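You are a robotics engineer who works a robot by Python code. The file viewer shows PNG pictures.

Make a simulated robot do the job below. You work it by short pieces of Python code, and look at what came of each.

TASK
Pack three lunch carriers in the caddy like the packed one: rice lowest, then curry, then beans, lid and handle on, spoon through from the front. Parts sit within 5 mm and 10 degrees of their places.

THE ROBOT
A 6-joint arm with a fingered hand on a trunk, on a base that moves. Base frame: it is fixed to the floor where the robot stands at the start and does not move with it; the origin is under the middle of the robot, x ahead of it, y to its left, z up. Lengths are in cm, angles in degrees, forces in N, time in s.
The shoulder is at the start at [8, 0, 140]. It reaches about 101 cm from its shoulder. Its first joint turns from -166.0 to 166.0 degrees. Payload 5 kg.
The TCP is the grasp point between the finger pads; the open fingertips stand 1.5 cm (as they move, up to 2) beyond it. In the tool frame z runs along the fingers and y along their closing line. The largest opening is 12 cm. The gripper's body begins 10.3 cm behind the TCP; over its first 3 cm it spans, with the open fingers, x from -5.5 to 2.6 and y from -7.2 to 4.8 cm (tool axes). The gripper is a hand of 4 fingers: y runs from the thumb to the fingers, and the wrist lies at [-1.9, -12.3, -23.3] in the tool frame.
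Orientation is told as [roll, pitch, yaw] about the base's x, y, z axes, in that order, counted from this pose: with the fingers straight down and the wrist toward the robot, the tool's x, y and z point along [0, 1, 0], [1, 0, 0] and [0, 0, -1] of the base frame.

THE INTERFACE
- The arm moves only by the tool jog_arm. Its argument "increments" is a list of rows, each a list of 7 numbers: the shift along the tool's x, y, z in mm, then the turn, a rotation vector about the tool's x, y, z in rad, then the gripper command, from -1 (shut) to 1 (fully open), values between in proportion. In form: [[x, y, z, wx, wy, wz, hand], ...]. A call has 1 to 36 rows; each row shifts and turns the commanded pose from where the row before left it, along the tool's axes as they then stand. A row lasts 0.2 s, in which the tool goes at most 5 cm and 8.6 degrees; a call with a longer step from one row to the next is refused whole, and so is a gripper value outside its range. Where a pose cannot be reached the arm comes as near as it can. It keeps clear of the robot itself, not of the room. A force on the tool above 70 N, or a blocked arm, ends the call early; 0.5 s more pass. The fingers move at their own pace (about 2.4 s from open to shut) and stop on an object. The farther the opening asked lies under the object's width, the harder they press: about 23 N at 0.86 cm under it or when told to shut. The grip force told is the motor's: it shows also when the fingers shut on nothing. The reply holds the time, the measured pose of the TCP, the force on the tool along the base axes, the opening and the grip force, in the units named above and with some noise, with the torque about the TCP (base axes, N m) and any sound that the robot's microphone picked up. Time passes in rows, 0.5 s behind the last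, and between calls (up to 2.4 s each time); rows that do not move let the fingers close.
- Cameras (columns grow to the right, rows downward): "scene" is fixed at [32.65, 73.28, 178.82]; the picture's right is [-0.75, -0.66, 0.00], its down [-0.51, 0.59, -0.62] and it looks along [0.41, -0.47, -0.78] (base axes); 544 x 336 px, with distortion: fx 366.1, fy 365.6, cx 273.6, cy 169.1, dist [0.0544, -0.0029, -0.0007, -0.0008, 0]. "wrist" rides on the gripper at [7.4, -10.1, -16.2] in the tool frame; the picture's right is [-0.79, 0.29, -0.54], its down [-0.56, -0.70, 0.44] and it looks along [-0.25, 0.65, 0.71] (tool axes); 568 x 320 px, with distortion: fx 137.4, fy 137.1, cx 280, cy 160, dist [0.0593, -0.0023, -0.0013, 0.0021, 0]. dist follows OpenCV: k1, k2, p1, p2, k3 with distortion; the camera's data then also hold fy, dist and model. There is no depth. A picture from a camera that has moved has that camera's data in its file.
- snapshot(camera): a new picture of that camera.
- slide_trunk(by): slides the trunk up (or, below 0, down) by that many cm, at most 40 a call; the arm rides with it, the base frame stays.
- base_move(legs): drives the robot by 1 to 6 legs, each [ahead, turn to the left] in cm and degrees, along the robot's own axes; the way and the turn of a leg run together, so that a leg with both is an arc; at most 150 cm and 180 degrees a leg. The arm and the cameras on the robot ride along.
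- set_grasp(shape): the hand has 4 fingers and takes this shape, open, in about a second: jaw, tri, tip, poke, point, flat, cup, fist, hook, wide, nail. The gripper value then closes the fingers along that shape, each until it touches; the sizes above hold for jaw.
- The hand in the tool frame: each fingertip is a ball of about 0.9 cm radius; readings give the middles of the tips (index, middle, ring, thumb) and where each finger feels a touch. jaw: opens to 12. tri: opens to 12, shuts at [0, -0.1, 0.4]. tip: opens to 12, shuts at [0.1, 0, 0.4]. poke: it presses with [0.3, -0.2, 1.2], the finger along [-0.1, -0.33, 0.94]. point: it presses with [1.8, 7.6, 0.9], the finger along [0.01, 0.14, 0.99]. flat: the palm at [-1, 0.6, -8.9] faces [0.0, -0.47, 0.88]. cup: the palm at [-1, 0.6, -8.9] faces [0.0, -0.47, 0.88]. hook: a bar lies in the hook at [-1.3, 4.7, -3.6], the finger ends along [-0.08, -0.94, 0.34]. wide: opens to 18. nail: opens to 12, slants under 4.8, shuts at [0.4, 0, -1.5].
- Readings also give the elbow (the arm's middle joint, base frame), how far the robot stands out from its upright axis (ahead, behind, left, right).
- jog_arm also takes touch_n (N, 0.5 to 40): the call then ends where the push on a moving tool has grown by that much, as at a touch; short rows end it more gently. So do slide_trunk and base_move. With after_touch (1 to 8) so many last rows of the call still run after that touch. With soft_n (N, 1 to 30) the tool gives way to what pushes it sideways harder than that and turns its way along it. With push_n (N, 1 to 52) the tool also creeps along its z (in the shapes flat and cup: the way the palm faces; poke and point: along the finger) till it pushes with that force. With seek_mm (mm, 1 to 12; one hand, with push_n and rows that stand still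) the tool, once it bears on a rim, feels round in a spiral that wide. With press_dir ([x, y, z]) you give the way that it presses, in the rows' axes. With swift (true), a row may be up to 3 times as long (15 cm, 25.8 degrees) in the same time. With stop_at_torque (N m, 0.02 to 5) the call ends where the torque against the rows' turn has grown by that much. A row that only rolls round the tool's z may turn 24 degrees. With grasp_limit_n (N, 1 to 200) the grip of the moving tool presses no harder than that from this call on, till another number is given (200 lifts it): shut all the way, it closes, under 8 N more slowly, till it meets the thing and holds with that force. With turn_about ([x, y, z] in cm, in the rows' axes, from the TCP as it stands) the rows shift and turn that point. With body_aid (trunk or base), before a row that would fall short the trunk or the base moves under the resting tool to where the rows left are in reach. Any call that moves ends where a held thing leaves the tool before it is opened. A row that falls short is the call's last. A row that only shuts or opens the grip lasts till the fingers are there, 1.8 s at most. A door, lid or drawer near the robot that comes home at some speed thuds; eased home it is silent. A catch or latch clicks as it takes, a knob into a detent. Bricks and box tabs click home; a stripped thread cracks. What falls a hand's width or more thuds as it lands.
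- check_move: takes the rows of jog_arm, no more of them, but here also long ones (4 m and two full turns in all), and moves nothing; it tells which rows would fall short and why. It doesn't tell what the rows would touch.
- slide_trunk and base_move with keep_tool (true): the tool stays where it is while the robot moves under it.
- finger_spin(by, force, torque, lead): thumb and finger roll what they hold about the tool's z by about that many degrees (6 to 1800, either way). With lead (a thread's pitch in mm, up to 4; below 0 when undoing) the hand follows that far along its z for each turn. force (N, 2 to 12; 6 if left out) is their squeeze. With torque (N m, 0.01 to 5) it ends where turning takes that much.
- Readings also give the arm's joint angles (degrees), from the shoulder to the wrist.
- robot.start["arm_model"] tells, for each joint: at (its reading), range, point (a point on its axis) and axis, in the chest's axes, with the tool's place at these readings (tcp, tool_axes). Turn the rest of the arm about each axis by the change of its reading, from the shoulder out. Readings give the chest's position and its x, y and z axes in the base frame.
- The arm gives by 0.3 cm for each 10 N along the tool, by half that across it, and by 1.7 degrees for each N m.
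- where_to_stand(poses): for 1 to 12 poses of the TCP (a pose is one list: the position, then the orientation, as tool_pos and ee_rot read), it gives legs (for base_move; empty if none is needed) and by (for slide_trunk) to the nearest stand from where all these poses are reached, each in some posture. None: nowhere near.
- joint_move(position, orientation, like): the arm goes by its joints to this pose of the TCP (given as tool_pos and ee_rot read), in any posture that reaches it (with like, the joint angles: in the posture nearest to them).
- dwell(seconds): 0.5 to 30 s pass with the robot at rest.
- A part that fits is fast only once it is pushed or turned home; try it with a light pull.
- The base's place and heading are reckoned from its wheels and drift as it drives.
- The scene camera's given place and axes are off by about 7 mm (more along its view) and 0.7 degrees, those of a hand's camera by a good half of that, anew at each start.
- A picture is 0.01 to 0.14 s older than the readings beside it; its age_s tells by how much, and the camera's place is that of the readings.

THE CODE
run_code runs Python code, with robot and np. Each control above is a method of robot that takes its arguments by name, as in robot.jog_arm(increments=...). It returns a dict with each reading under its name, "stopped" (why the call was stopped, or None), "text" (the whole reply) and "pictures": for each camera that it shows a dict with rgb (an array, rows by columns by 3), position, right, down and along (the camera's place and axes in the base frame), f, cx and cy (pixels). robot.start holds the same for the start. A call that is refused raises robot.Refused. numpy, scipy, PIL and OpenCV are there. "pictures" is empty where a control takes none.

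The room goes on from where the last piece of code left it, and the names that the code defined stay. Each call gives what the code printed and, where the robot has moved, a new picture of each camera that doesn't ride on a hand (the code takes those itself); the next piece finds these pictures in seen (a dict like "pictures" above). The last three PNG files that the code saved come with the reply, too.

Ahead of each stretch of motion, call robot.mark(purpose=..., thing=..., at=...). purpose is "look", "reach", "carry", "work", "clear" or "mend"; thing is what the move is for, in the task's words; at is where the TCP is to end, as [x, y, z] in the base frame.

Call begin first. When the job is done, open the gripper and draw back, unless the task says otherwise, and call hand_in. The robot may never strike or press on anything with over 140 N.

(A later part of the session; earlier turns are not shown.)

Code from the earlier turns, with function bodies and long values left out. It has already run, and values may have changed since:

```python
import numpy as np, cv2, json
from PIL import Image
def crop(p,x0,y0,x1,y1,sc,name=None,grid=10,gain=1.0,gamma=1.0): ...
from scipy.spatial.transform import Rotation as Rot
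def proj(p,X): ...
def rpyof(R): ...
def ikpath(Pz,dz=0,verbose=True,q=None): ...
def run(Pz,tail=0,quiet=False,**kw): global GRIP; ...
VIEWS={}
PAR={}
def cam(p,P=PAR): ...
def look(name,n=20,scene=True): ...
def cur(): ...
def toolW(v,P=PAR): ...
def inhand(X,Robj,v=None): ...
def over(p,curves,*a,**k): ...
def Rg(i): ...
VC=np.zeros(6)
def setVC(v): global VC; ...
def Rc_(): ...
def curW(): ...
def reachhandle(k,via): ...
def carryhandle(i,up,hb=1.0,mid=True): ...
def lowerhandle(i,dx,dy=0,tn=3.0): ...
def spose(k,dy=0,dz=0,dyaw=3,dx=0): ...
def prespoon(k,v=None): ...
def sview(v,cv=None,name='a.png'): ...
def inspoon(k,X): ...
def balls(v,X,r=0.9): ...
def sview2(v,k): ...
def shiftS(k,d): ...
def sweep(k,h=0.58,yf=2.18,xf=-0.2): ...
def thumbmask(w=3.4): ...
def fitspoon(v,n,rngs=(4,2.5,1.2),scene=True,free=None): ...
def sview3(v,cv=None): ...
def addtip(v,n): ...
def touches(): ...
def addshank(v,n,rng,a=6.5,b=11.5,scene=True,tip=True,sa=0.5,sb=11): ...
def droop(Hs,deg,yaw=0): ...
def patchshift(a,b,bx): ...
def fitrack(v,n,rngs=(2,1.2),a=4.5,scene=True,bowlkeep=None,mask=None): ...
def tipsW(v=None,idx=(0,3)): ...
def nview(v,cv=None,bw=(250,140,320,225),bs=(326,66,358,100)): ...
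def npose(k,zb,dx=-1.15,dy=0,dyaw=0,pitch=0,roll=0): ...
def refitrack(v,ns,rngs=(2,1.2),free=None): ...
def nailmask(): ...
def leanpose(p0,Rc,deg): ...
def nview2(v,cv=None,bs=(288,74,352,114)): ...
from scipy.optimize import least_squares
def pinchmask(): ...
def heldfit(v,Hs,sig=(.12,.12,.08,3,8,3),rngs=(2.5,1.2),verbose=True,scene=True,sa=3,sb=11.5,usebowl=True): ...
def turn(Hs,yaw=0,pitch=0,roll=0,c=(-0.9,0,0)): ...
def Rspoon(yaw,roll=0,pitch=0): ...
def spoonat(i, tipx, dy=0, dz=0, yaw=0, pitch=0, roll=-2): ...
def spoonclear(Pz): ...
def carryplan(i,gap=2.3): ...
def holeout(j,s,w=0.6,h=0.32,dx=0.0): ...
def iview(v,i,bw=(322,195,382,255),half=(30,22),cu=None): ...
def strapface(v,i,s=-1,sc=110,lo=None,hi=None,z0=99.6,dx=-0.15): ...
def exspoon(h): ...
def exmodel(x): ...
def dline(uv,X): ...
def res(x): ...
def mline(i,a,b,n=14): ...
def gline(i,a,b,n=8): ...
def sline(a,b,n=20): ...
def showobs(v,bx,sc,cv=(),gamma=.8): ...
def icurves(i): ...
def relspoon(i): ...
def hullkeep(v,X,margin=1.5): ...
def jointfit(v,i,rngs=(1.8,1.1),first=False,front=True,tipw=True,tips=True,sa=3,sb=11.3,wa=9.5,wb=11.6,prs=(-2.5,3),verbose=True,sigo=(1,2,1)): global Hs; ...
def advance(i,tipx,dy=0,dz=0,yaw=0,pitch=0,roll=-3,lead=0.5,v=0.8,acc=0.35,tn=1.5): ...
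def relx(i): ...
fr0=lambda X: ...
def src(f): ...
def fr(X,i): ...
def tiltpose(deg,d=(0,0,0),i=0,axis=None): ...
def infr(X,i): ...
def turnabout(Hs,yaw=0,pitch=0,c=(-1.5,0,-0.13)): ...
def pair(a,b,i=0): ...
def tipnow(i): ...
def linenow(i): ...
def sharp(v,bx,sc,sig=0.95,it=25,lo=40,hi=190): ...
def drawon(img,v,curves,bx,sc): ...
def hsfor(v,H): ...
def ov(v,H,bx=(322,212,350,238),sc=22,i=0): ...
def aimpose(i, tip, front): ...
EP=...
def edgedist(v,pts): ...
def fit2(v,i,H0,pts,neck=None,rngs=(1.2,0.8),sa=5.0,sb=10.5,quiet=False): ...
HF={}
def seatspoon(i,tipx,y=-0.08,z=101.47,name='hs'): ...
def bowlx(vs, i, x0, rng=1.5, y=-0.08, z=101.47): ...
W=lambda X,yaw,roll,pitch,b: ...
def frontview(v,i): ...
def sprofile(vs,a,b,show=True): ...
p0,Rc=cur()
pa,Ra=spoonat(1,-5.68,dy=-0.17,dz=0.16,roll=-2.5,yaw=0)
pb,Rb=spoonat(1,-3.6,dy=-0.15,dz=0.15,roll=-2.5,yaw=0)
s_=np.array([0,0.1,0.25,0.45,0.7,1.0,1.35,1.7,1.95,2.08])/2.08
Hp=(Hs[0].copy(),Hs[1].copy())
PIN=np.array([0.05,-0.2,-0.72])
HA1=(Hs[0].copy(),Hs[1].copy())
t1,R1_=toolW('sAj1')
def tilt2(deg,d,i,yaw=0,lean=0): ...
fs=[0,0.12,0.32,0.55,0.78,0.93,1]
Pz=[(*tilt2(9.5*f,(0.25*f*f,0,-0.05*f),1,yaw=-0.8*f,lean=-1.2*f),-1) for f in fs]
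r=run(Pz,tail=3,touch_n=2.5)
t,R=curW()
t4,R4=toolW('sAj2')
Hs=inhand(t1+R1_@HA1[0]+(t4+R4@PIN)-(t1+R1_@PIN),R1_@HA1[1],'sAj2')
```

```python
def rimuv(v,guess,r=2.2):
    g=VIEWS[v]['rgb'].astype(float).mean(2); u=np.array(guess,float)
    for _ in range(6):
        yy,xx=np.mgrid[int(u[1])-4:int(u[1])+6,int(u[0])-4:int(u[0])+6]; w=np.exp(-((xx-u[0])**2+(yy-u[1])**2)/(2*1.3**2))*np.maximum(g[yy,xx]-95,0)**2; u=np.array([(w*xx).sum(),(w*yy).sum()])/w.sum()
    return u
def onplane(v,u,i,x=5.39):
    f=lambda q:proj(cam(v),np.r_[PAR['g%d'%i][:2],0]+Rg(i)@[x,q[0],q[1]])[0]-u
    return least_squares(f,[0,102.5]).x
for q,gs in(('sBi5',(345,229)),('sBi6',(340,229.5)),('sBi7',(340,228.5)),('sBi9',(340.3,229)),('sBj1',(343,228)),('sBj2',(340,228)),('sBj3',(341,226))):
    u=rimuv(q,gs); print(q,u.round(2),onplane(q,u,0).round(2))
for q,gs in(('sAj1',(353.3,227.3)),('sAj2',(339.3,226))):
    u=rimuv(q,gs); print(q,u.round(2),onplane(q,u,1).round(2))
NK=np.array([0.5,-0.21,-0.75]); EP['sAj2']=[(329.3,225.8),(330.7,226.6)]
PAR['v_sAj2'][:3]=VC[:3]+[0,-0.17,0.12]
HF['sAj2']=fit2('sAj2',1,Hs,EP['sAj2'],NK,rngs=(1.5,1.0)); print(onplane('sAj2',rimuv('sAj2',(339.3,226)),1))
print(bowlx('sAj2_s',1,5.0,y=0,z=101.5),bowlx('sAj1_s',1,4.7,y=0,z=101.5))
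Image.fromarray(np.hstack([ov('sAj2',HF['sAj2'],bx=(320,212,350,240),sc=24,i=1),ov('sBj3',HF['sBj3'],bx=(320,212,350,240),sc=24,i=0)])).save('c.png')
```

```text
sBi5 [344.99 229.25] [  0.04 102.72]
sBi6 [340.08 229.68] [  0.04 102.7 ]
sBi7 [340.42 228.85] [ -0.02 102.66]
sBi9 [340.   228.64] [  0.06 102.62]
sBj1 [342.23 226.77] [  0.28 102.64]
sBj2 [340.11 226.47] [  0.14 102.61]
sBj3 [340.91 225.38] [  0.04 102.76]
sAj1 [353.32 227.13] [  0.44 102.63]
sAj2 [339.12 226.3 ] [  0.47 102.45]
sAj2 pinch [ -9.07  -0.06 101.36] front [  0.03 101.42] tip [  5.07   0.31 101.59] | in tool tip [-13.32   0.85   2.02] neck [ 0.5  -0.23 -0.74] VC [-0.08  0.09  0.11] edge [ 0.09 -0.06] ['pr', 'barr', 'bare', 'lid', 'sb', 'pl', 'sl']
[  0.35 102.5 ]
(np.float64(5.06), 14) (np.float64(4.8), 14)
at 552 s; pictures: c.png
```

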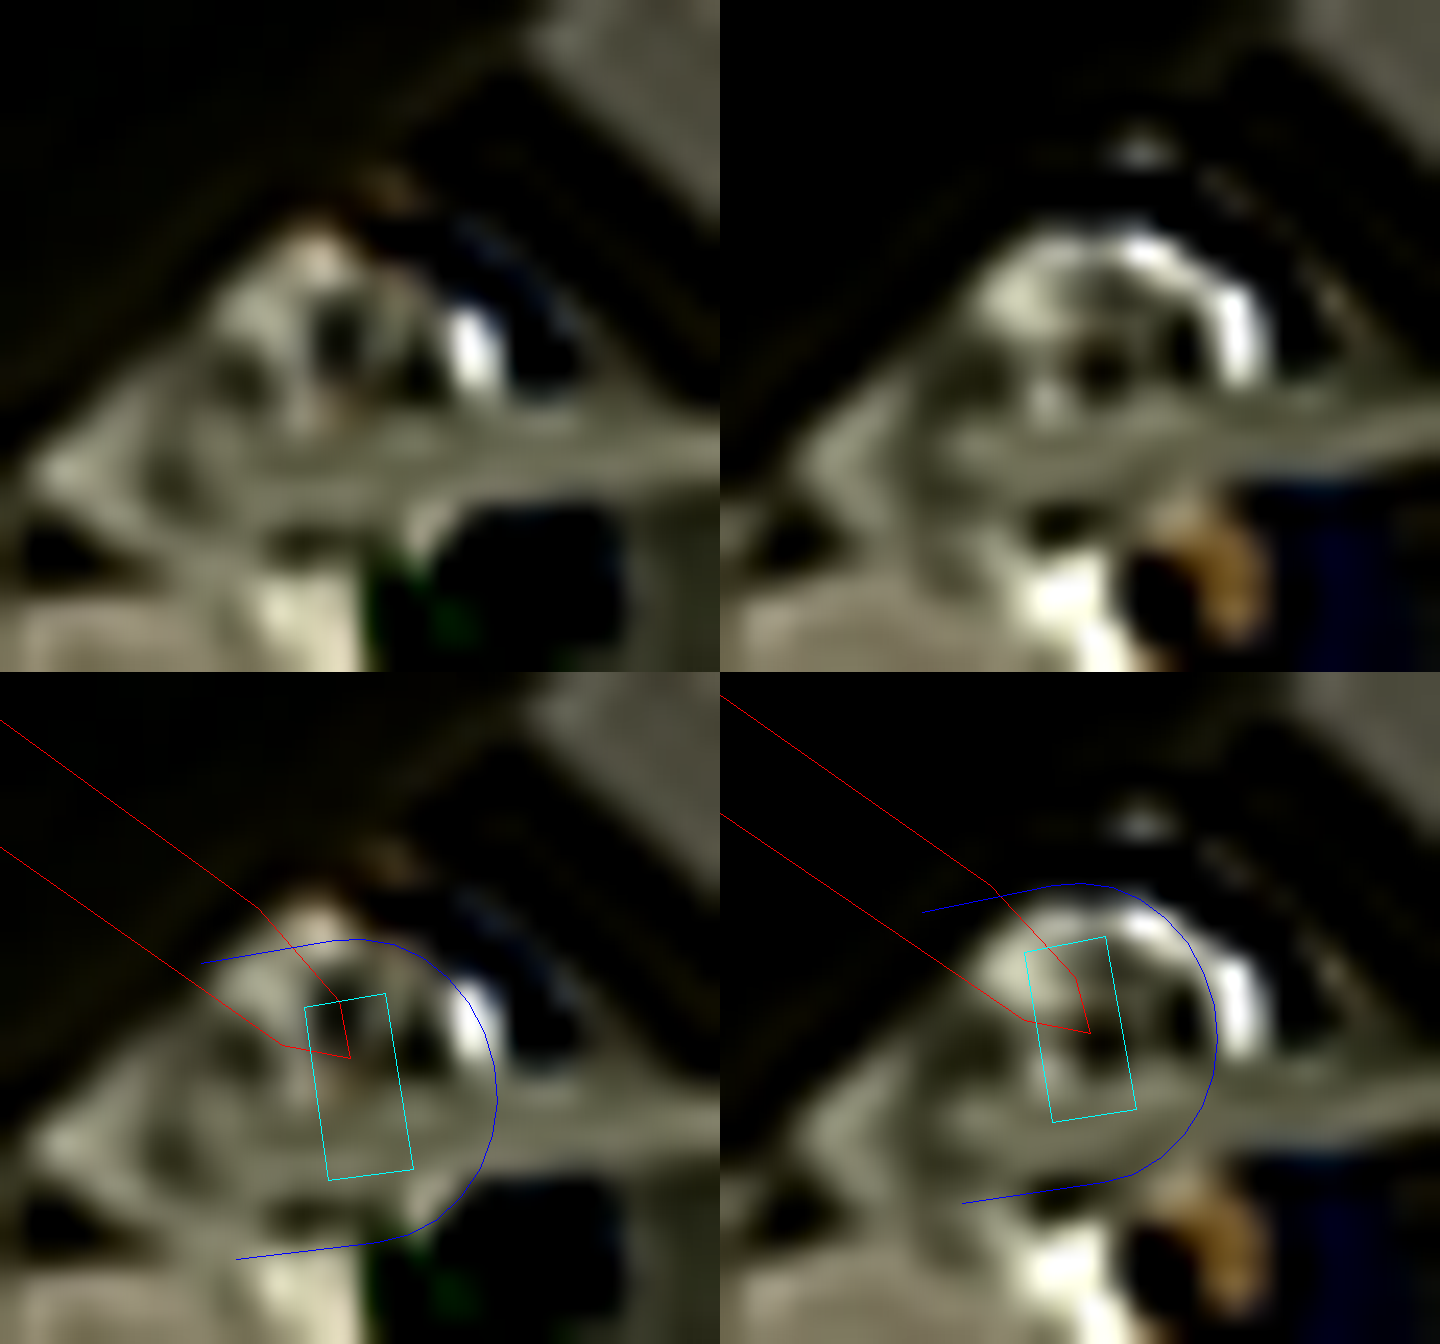

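```python
Hs=HF['sAj2']; setVC('sAj2'); PIN=np.array([0.55,-0.23,-0.7])
p0,Rc=cur(); Pz=[(*tilt2(0.4*f,(0.06*f,0.0,-0.02*f),1,yaw=-1.15*f),-1) for f in(0,0.5,1)]
r=run(Pz,tail=2,touch_n=1.8); linenow(1)
look('sAj3',n=40); PAR['v_sAj3'][:]=VC
print('bowl',patchshift('sAj2','sAj3',(249,161,262,176)),'rim',rimuv('sAj3',(339.3,225)))
HF['sAj3']=fit2('sAj3',1,Hs,None,NK)
Image.fromarray(np.hstack([ov(q,HF[q],bx=(320,212,350,240),sc=20,i=i) for q,i in(('sAj2',1),('sAj3',1),('sBj3',0))])).save('c.png')
```

```text
t 553.0 pos [ 63.09  -1.54 100.8 ] rot [-12.1   -9.37  90.23] F [0.6, 0.5, 0.1] M [0.02, 0.01, 0.02] w 0.58 3.2 q [-20.0, 16.0, 0.0, 108.6, 12.6, -78.3, -30.2] chest [31.95, -61.98, 143.72]  
    {'mean force': [0.15, 0.06, 0.13], 'touch': [[0.74, 0.48, -0.72], None, None, [0.56, -1.05, -0.71]]}
tip [  4.94   0.12 101.83] front hole [ -5.39   0.03 101.58] rear hole [  5.39   0.12 101.84]
bowl [0.   0.04] rim [338.56 225.32]
sAj3 pinch [ -9.17   0.01 101.57] front [  0.17 101.7 ] tip [  4.95   0.61 102.06] | in tool tip [-13.29   1.35   1.95] neck [ 0.5  -0.21 -0.75] VC [-0.06  0.09  0.18] edge  ['pr', 'barr', 'lid', 'sb', 'pl', 'sl']
at 553 s; pictures: scene, c.png
```

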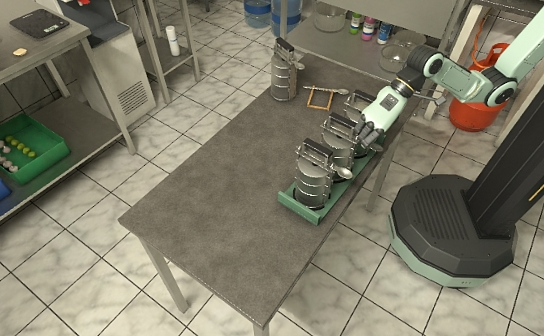

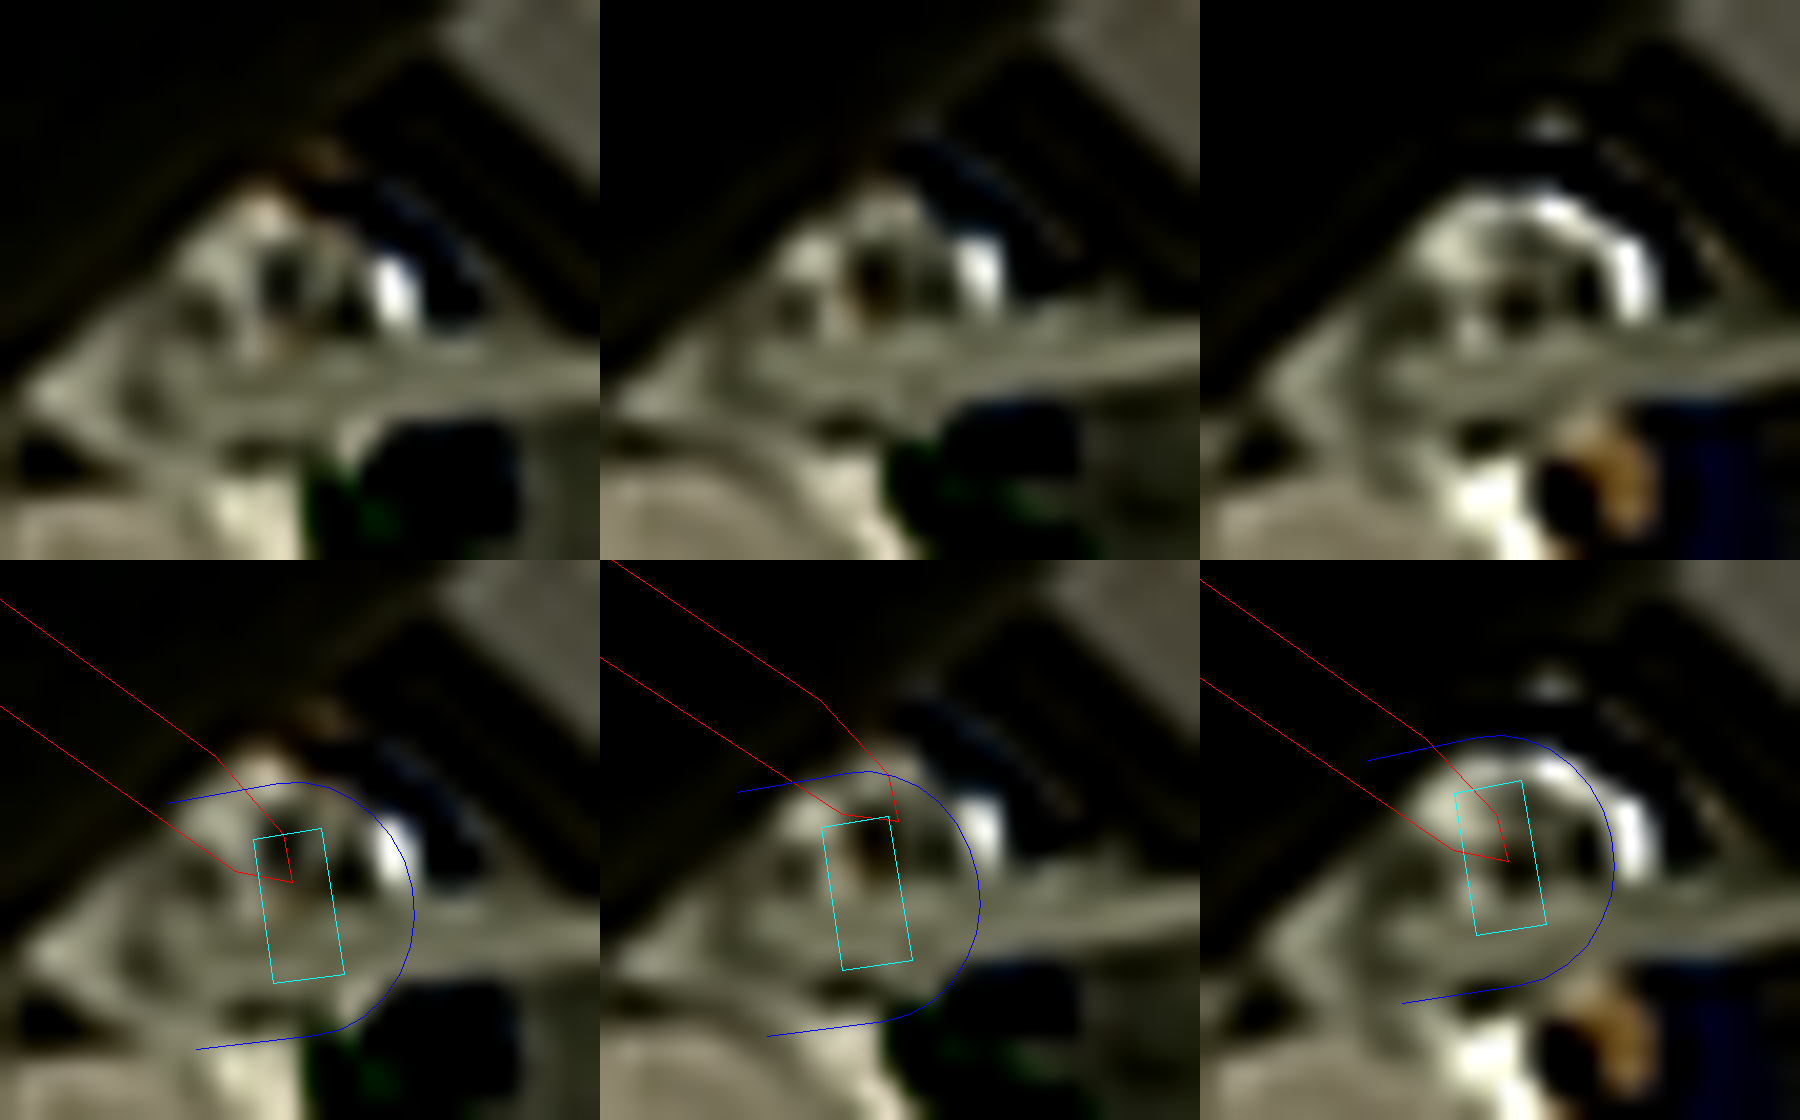

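```python
PAR['v_sAj3'][:]=VC; EP['sAj3']=EP['sAj2']
HF['sAj3']=fit2('sAj3',1,Hs,EP['sAj3'],NK); print(onplane('sAj3',rimuv('sAj3',(338.5,225.3)),1))
sprofile('sAj3_s',6,11); hsfor('sAj2',HF['sAj2']); sprofile('sAj2_s',6,11); hsfor('sBj3',HF['sBj3']); sprofile('sBj3_s',6,11)
Image.fromarray(np.hstack([ov(q,HF[q],bx=(320,212,350,240),sc=20,i=i) for q,i in(('sAj2',1),('sAj3',1),('sBj3',0))])).save('c.png')
hsfor('sAj3',HF['sAj3']); v='sAj3'; i=1
u=np.round(proj(cam(v+'_s'),np.r_[PAR['g%d'%i][:2],101]+Rg(i)@[0,0,0])[0]).astype(int); bx=(u[0]-26,u[1]-22,u[0]+26,u[1]+16)
Image.fromarray(np.hstack([crop(cam(v+'_s'),*bx,18,gamma=.8),over(cam(v+'_s'),icurves(i),bx,18)])).save('b.png')
```

```text
sAj3 pinch [ -9.16   0.01 101.54] front [  0.07 101.59] tip [  4.98   0.27 101.72] | in tool tip [-13.27   0.95   2.21] neck [ 0.51 -0.23 -0.74] VC [-0.04  0.11  0.17] edge [0.01 0.03] ['pr', 'barr', 'lid', 'sb', 'pl', 'sl']
[  0.38 102.7 ]
sAj3_s right top -1.20 left top 1.20 left bottom 1.80
[78.4, 102.8, 112.4, 110.2, 106.3, 103.4, 102.7, 107.7, 114.0, 120.9, 146.1, 182.0, 176.0, 120.6, 78.7, 82.5, 104.2, 119.4, 132.8]
half-height edges 0.48 1.75
sAj2_s right top -1.21 left top 1.21 left bottom 1.80
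[97.2, 111.0, 110.4, 107.5, 107.6, 106.3, 103.9, 107.6, 115.3, 121.0, 134.9, 158.8, 160.1, 122.8, 85.8, 83.3, 101.6, 121.8, 146.4]
half-height edges 0.54 4.50
sBj3_s right top -1.43 left top 1.44 left bottom 1.95
[55.5, 81.1, 102.8, 107.8, 100.7, 93.9, 97.5, 111.2, 121.5, 123.4, 135.6, 160.9, 161.4, 124.1, 89.5, 86.8, 103.9, 119.6, 130.7]
half-height edges 0.21 1.84
at 553 s; pictures: c.png, b.png
```

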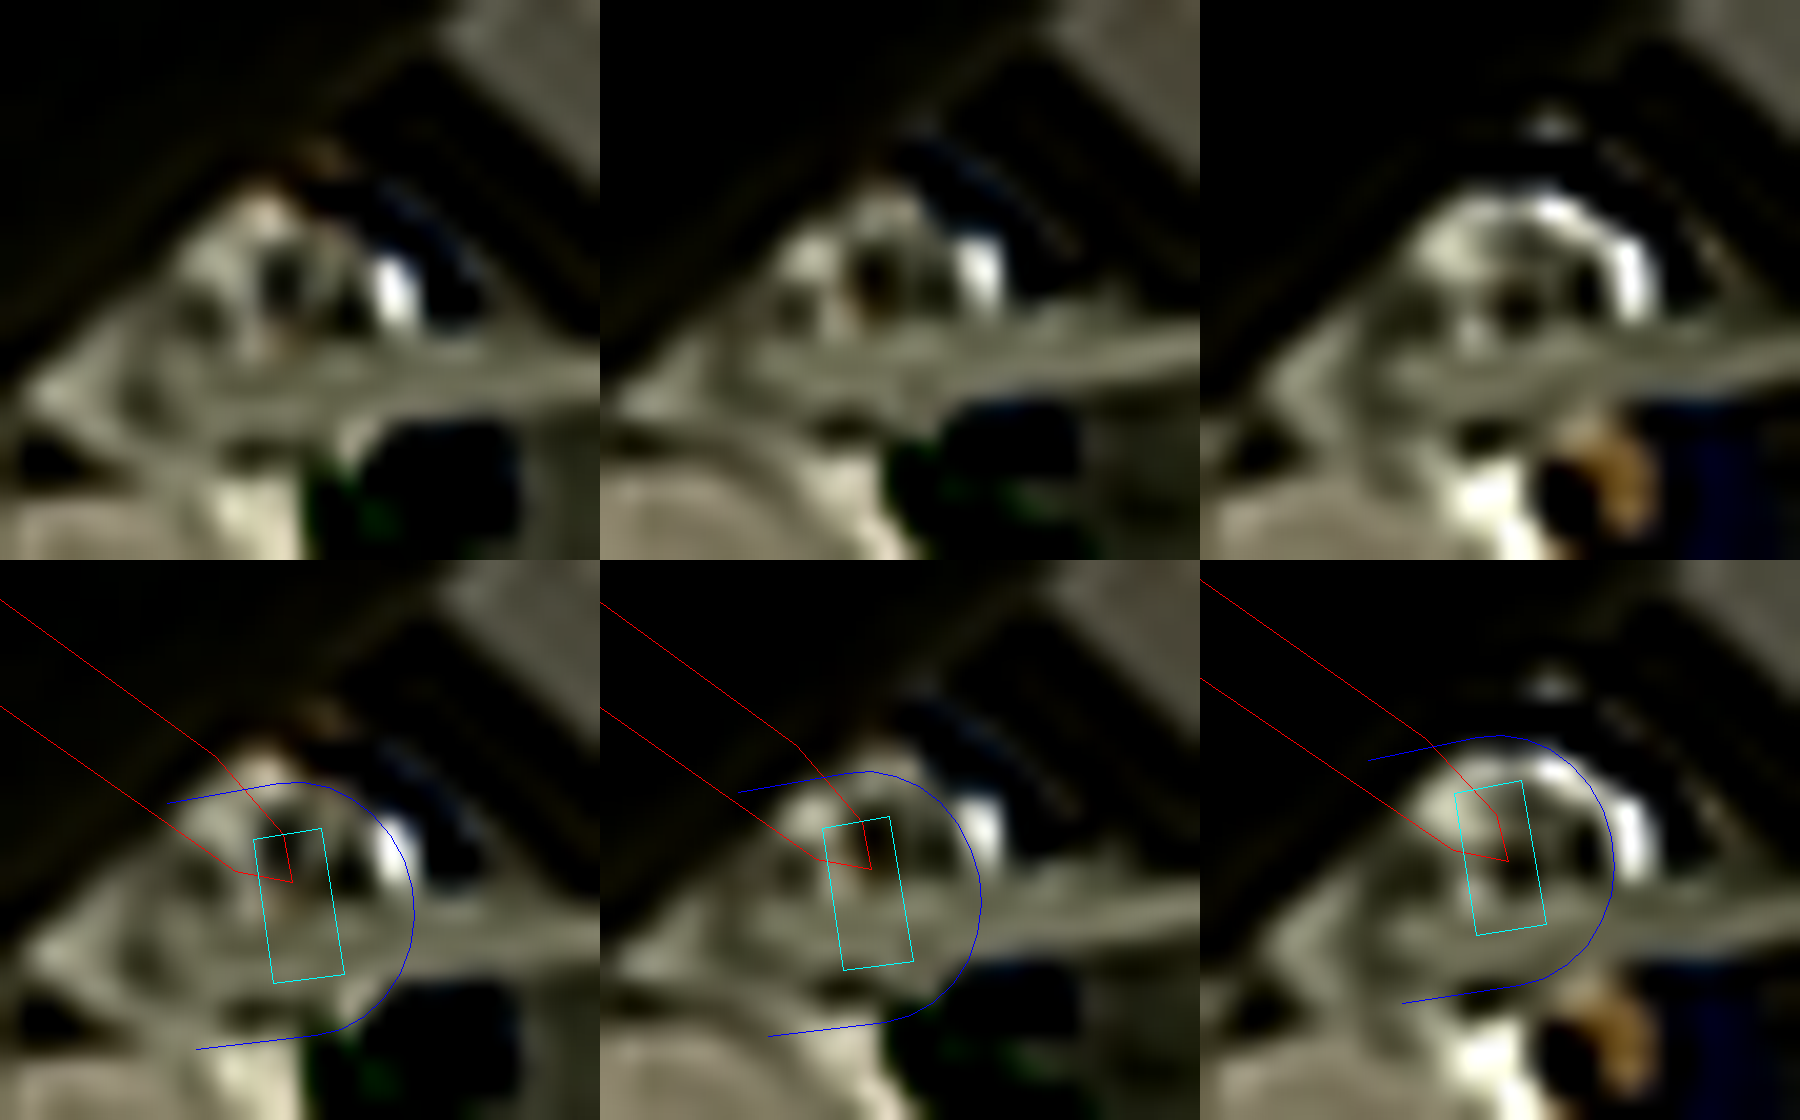

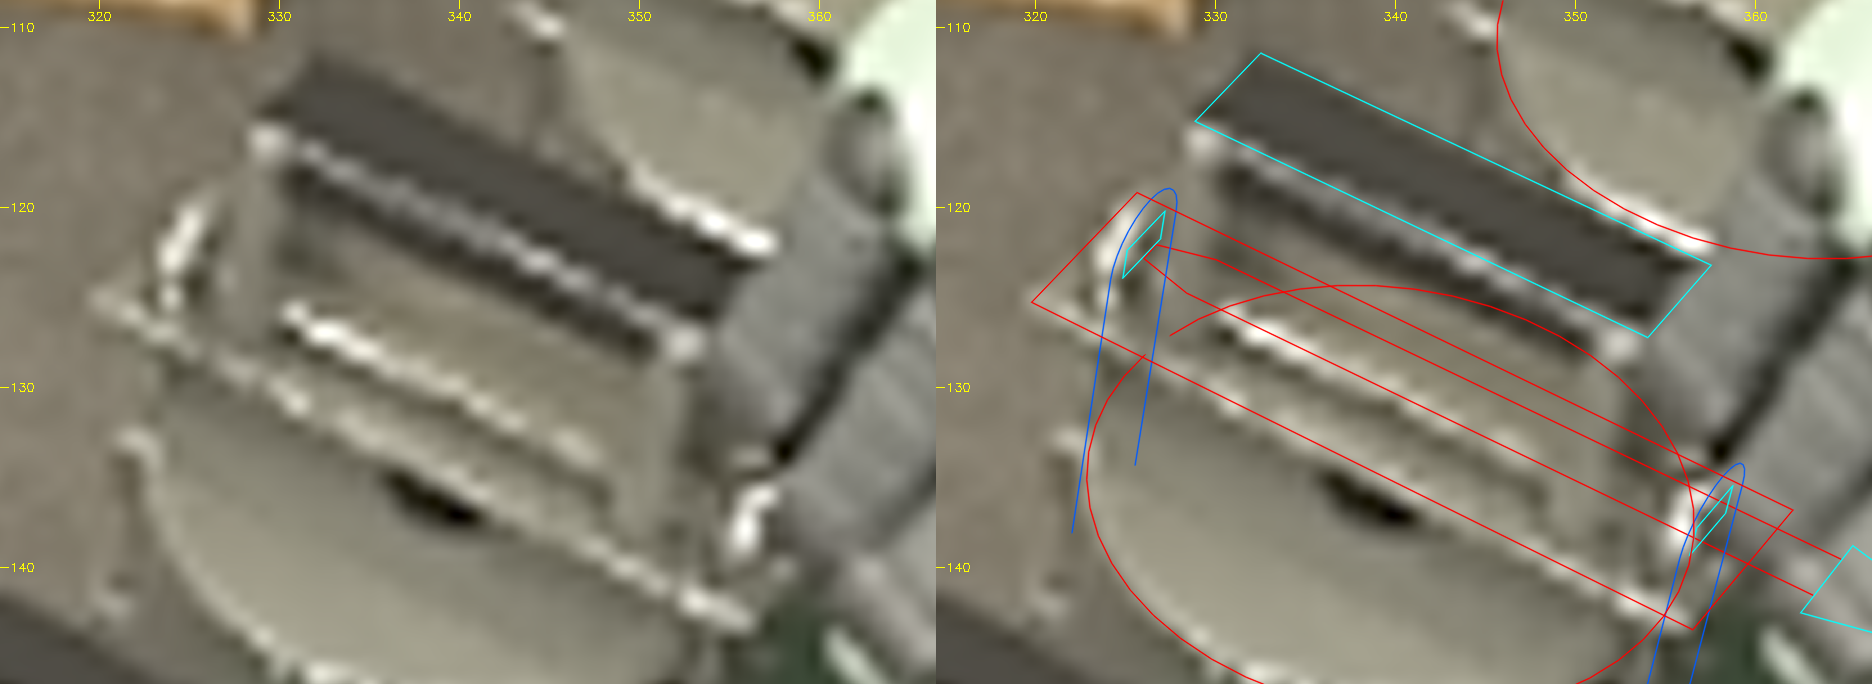

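```python
def spot(v,u,s=1.6,th=140):
    g=VIEWS[v]['rgb'].astype(float).mean(2); u=np.array(u,float)
    for _ in range(8):
        yy,xx=np.mgrid[int(u[1])-4:int(u[1])+6,int(u[0])-4:int(u[0])+6]; w=np.exp(-((xx-u[0])**2+(yy-u[1])**2)/(2*s**2))*np.maximum(g[yy,xx]-th,0); u=np.array([(w*xx).sum(),(w*yy).sum()])/w.sum()
    return u
def onz(v,u,i,z=102.55):
    f=lambda q:proj(cam(v),np.r_[PAR['g%d'%i][:2],0]+Rg(i)@[q[0],q[1],z])[0]-u
    return least_squares(f,[0,0]).x
for v in('sBi7_s','sBj3_s','sAh_s','sAi3_s','sAj1_s','sAj3_s'):
    out=[]
    for i in range(3):
        for s in(1,-1):
            u0=proj(cam(v),np.r_[PAR['g%d'%i][:2],0]+Rg(i)@[s*5.39,0.5,102.55])[0]
            try: out.append(onz(v,spot(v,u0),i).round(2).tolist())
            except Exception as e: out.append(None)
    print(v,out)
for v,gs in(('sAh',(396,255)),('sAh2',(393,253.5)),('sAh3',(395,254.5)),('sAi1',(394,253)),('sAi3',(384.3,247.7)),('sAj1',(353.3,227.3))):
    print(v,onplane(v,rimuv(v,gs),1).round(2))
for v,gs in(('sBi2',(359.5,227)),('sBi3',(355.5,227.5))):
    print(v,onplane(v,rimuv(v,gs),0).round(2))
```

```text
sBi7_s [[5.39, 0.68], [-4.56, 1.44], [5.22, 1.08], [-5.42, 1.88], [5.18, 0.87], [-4.4, 0.95]]
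sBj3_s [[5.39, 0.71], [-5.24, 0.54], [5.22, 1.08], [-5.41, 1.59], [5.18, 0.88], [-4.61, 0.98]]
sAh_s [[5.39, 0.77], [-5.42, 1.1], [5.22, 1.09], [-5.48, 0.88], [5.2, 0.82], [-5.58, 1.0]]
sAi3_s [[5.41, 0.71], [-5.43, 1.11], [5.23, 1.07], [-5.47, 0.94], [5.19, 0.87], [-5.58, 1.0]]
sAj1_s [[5.42, 0.68], [-5.44, 1.11], [5.22, 1.11], [-5.47, 0.96], [5.19, 0.85], [-5.37, 0.54]]
sAj3_s [[5.42, 0.68], [-5.44, 1.11], [5.2, 1.16], [-5.49, 1.04], [5.19, 0.85], [-5.37, 0.54]]
sAh [ -0.46 101.06]
sAh2 [  0.53 102.53]
sAh3 [  0.31 102.56]
sAi1 [  0.32 102.54]
sAi3 [  0.38 102.56]
sAj1 [  0.44 102.63]
sBi2 [  0.25 102.56]
sBi3 [ -0.09 102.75]
at 553 s; pictures: none, as the robot has not moved
```

```python
Hs=HF['sAj3']; setVC('sAj3'); linenow(1)
Pz=[(*tilt2(0,(0.72*f,0.01*f,-0.03*f),1),-1) for f in(0,0.15,0.35,0.55,0.78,1)]
r=run(Pz,tail=3,touch_n=1.7); linenow(1)
look('sAj4',n=40); PAR['v_sAj4'][:]=VC
print('bowl',patchshift('sAj3','sAj4',(249,161,262,176)),'rim',rimuv('sAj4',(338,224)),'x',bowlx('sAj3_s',1,5.0,y=0,z=101.55),bowlx('sAj4_s',1,5.5,y=0,z=101.55))
print('carrier moved',patchshift('sAj3_s','sAj4_s',(321,118,328,127)),patchshift('sAj3_s','sAj4_s',(322,138,345,151)),'bar',patchshift('sAj3_s','sAj4_s',(326,110,345,122)))
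Image.fromarray(np.hstack([ov(q,Hs,bx=(320,212,350,240),sc=20,i=1) for q in('sAj3','sAj4')]+[ov('sBj4',HF['sBj3'],bx=(320,212,350,240),sc=20,i=0)])).save('c.png')
```

```text
tip [  4.98   0.27 101.72] front hole [ -5.39   0.07 101.59] rear hole [  5.39   0.27 101.73]
t 554.6 pos [ 63.6   -1.55 100.9 ] rot [-12.33  -9.32  90.35] F [-0.8, 0.5, 1.6] M [-0.04, -0.09, 0.0] w 0.43 3.6 q [-19.5, 16.4, 0.0, 108.1, 12.9, -78.3, -30.8] chest [31.82, -61.91, 143.73] STOP stopped in row 6: the force on the tool changed by as much as was asked; the commanded pose now lies on the row's line, as far along as the tool got
    {'touch': [[0.72, 0.46, -0.57], None, [-4.68, 2.12, -3.85], [0.57, -0.93, -0.74]], 'stopped in row 6': "the force on the tool changed by as much as was asked; the commanded pose now lies on the row's line, as far along as the tool got"}
tip [  5.48   0.24 101.87] front hole [ -5.39   0.02 101.68] rear hole [  5.39   0.23 101.86]
bowl [ 0.18 -0.44] rim [335.99 223.58] x (np.float64(5.09), 14) (np.float64(5.67), 14)
carrier moved [-0.06 -0.05] [ 0.01 -0.  ] bar [-0.   -0.03]
at 555 s; pictures: scene, c.png
```

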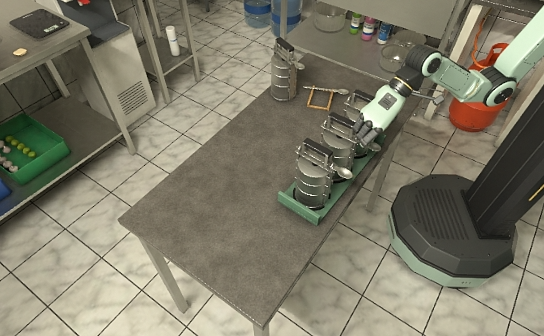

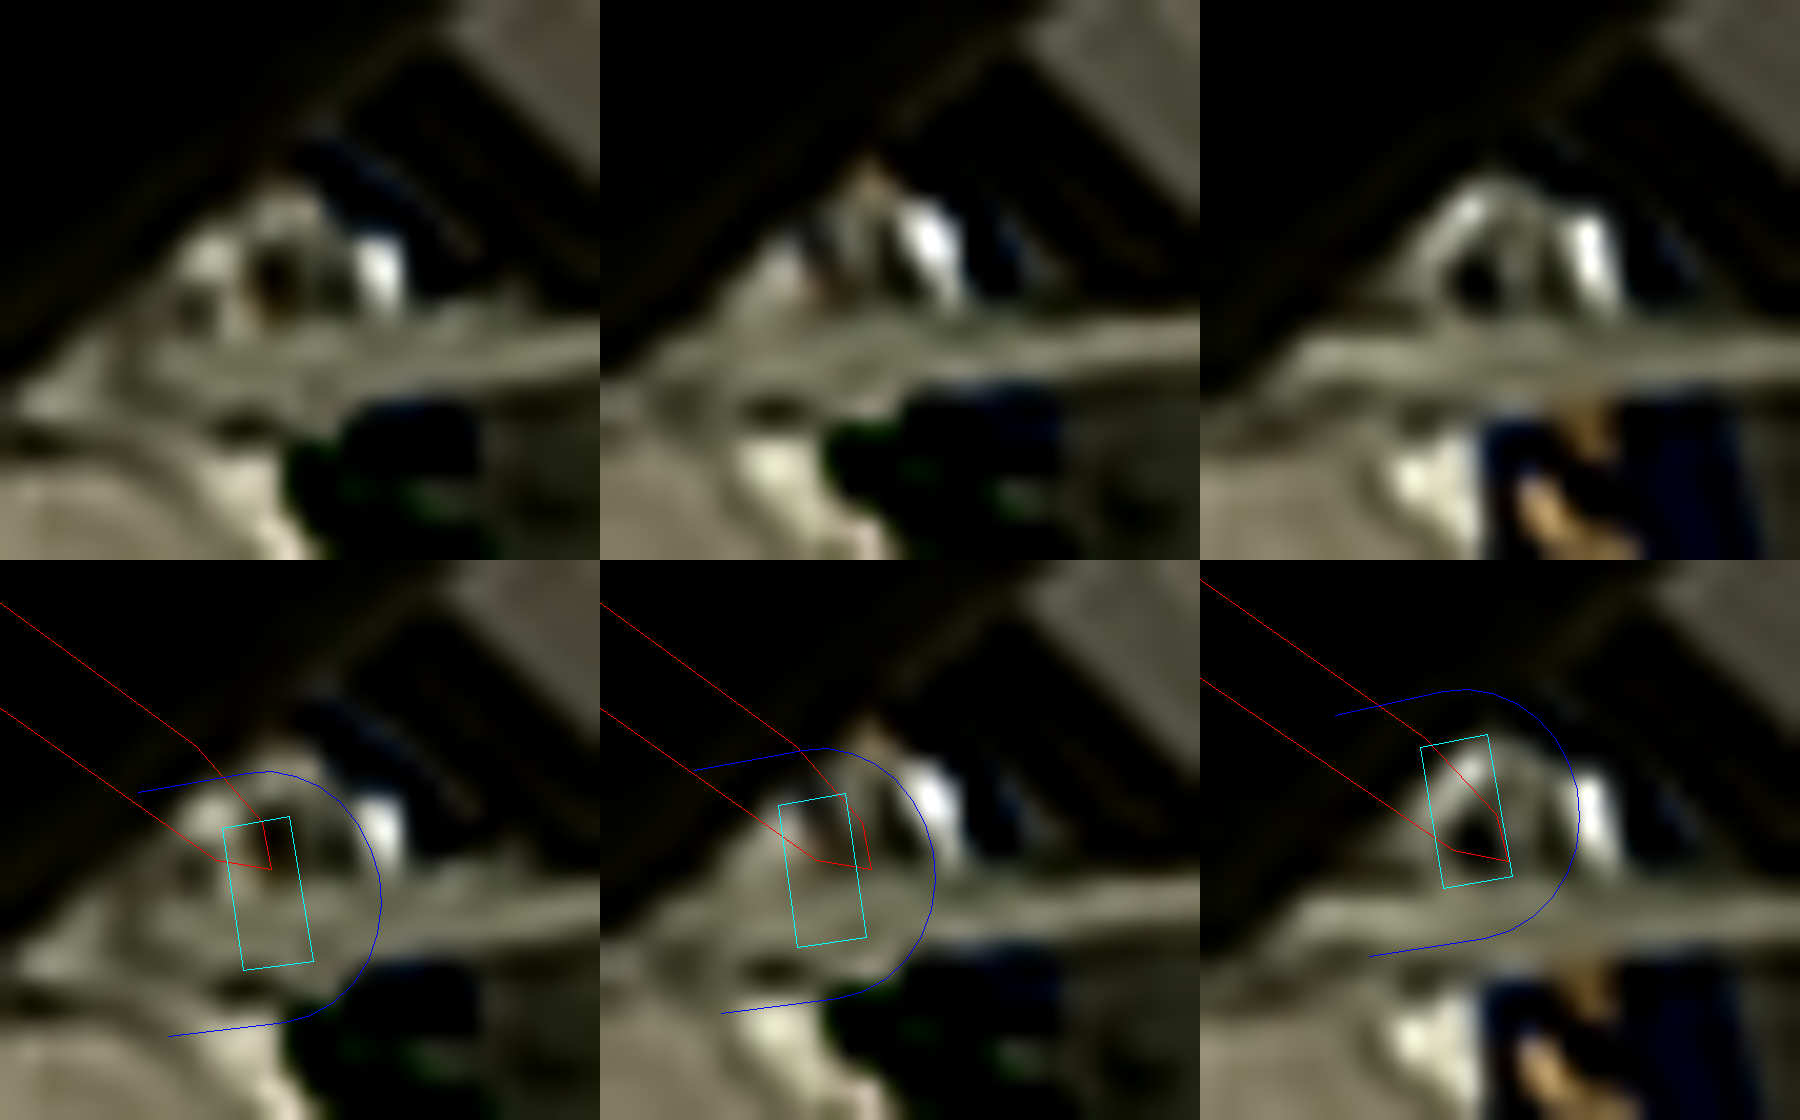

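```python
PIN=np.array([0.6,-0.25,-0.66])
seq=[(0,0),(1.5,0.0),(3.2,0.14),(5,0.33),(6.8,0.55),(8.4,0.8),(9.6,1.05),(10.2,1.28),(10.4,1.46),(10.4,1.6),(10.4,1.72)]
Pz=[(*tilt2(a,(b,0.0,0.02*min(1,b)),1,yaw=0.05*a),-1) for a,b in seq]; ikpath(Pz)
r=run(Pz,tail=3,touch_n=1.8); print(r['fingertips']); t,R=curW(); print('pinch',infr(t+R@PIN,1))
look('sAj5',n=30); PAR['v_sAj5'][:]=VC; v='sAj5'; i=1
print(bowlx('sAj5_s',1,7.0,y=0.2,z=101.5),'carrier moved',patchshift('sAj3_s','sAj5_s',(322,138,345,151)))
seatspoon(1,7.0,y=0.1,z=101.5)
def finalview(v,i):
    u=np.round(proj(cam(v+'_s'),np.r_[PAR['g%d'%i][:2],102]+Rg(i)@[-3,0,0])[0]).astype(int); bx=(u[0]-36,u[1]-24,u[0]+34,u[1]+22)
    Image.fromarray(np.vstack([crop(cam(v+'_s'),*bx,14,gamma=.7),over(cam(v+'_s'),icurves(i)[:7],bx,14)])).save('b.png')
    bx=(240,156,310,220); Image.fromarray(np.hstack([crop(cam(v),*bx,12,gamma=.7),over(cam(v),icurves(i)[:8],bx,12)])).save('a.png')
finalview(v,i)
```

```text
rows 10 ikerr 0.01 qmin [-23.  14.   0. 108.   4. -78. -34.] qmax [-20.  16.   0. 110.  13. -73. -31.] dq 2.0 elbow zmin [ 44. -44. 105.]
t 556.9 pos [ 65.05  -1.53 101.02] rot [-22.38  -9.34  90.69] F [-0.2, -0.8, -0.2] M [0.0, 0.0, 0.04] w 0.44 2.5 q [-22.5, 14.5, 0.0, 109.5, 3.8, -73.2, -33.1] chest [31.84, -61.89, 143.73] STOP stopped in row 9: the force on the tool changed by as much as was asked; the commanded pose now lies on the row's line, as far along as the tool got
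    {'touch': [[0.65, 0.45, -0.7], None, None, [1.03, -0.98, -0.78]], 'stopped in row 9': "the force on the tool changed by as much as was asked; the commanded pose now lies on the row's line, as far along as the tool got"}
[[0.42, 1.02, -1.54], [-1.04, -0.39, -6.35], [-3.25, -0.68, -7.28], [0.32, -1.39, -1.56]]
pinch [ -7.36  -0.11 101.52]
(np.float64(6.68), 14) carrier moved [0.   0.01]
at 557 s; pictures: scene, b.png, a.png
```

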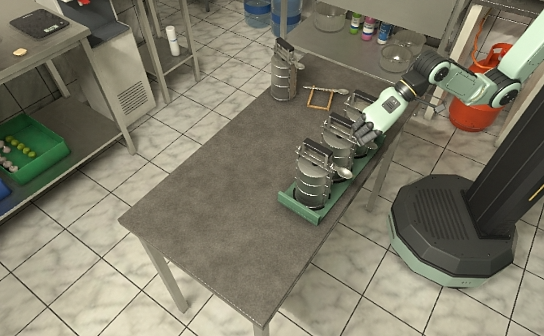

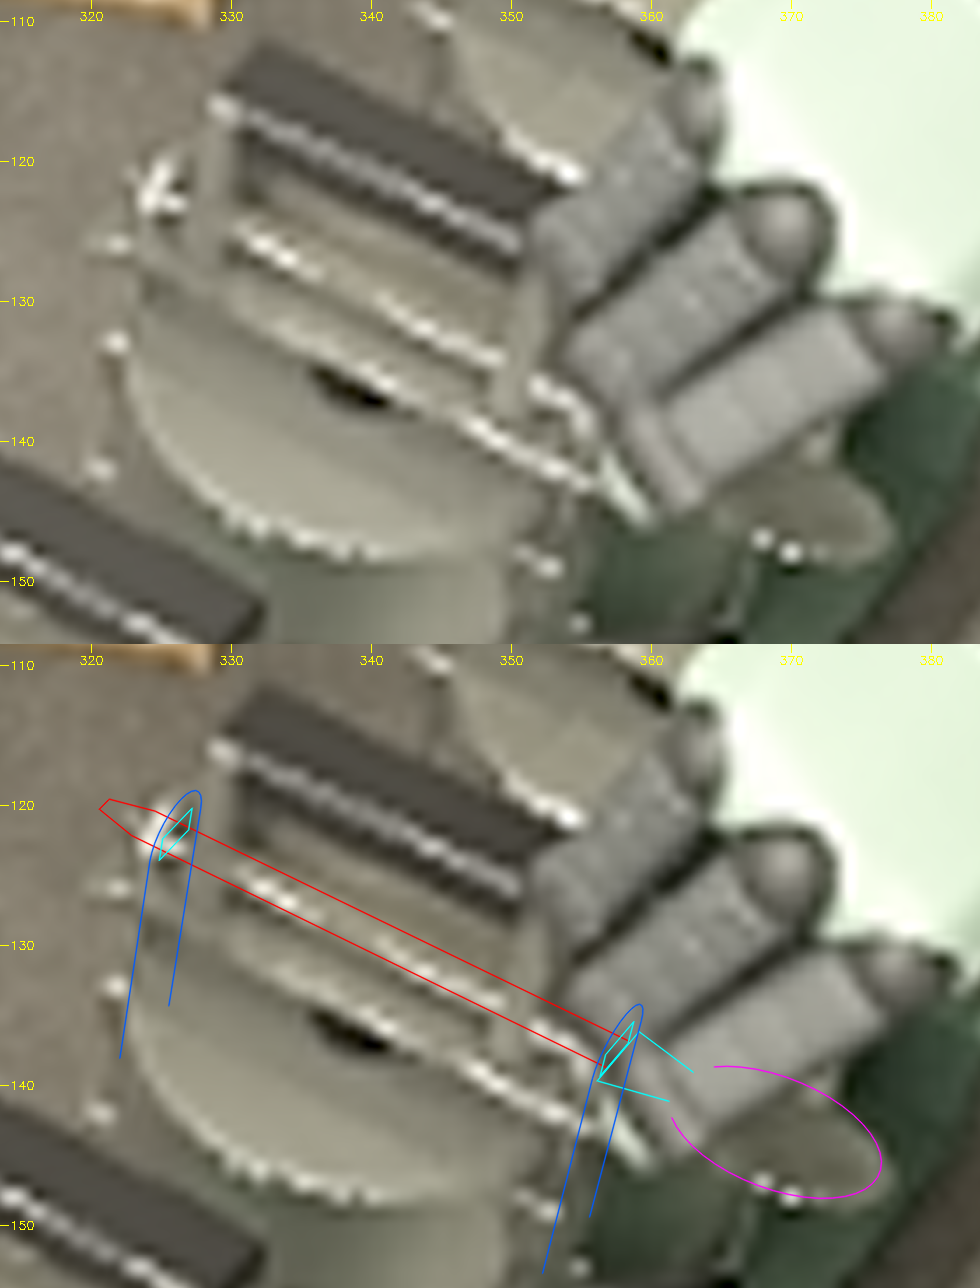

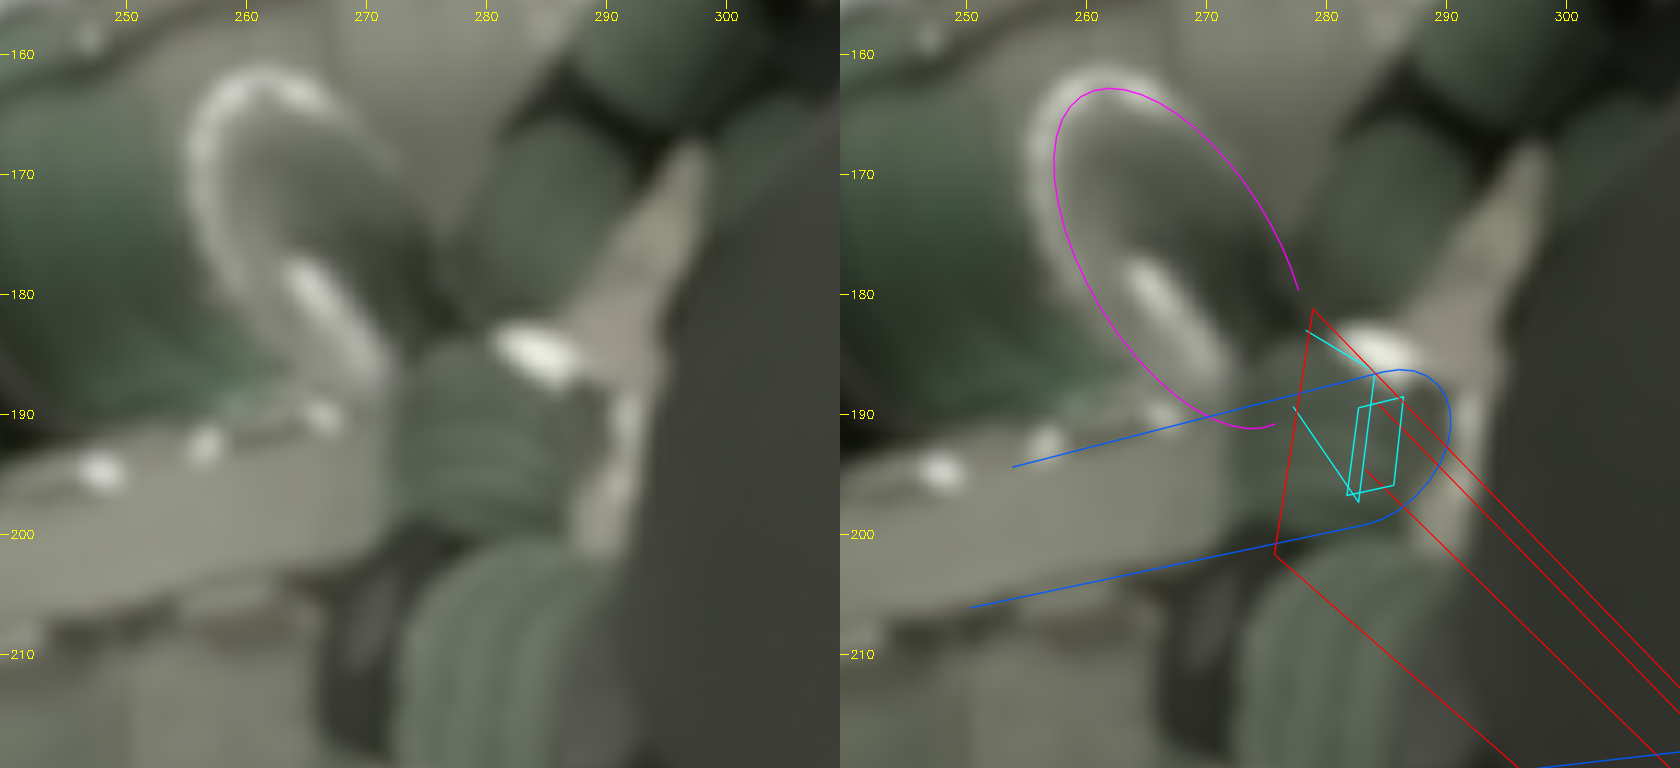

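```python
Pz=[(*tilt2(a,(b,0.0,0.0),1),-1) for a,b in[(0,0),(0.5,0.12),(1,0.27),(1,0.42),(1,0.55),(1,0.66)]]
r=run(Pz,tail=3,touch_n=1.8); print(r['fingertips']); t,R=curW(); print('pinch',infr(t+R@PIN,1))
look('sAj6',n=30); PAR['v_sAj6'][:]=VC
print(bowlx('sAj6_s',1,7.0,y=0.2,z=101.5),'carrier moved',patchshift('sAj3_s','sAj6_s',(322,138,345,151)))
seatspoon(1,7.0,y=0.1,z=101.5); finalview('sAj6',1)
bx=(240,156,310,220); Image.fromarray(np.hstack([crop(cam(q),*bx,9,gamma=.7) for q in('sAj5','sAj6','sBj6')])).save('a.png')
```

```text
t 557.9 pos [ 64.89  -1.6  101.09] rot [-22.8   -9.37  90.88] F [1.0, -0.2, 0.4] M [0.02, -0.01, 0.05] w 0.44 2.7 q [-22.7, 14.4, 0.0, 109.5, 3.5, -73.0, -33.2] chest [31.84, -61.89, 143.73] STOP stopped in row 2: the force on the tool changed by as much as was asked; the commanded pose now lies on the row's line, as far along as the tool got
    {'touch': [[0.7, 0.42, -0.68], None, None, [1.02, -0.97, -0.76]], 'stopped in row 2': "the force on the tool changed by as much as was asked; the commanded pose now lies on the row's line, as far along as the tool got"}
[[0.42, 1.02, -1.54], [-1.04, -0.39, -6.35], [-3.25, -0.68, -7.28], [0.32, -1.39, -1.56]]
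pinch [ -7.52  -0.16 101.58]
(np.float64(6.69), 14) carrier moved [0.   0.02]
at 558 s; pictures: scene, b.png, a.png
```

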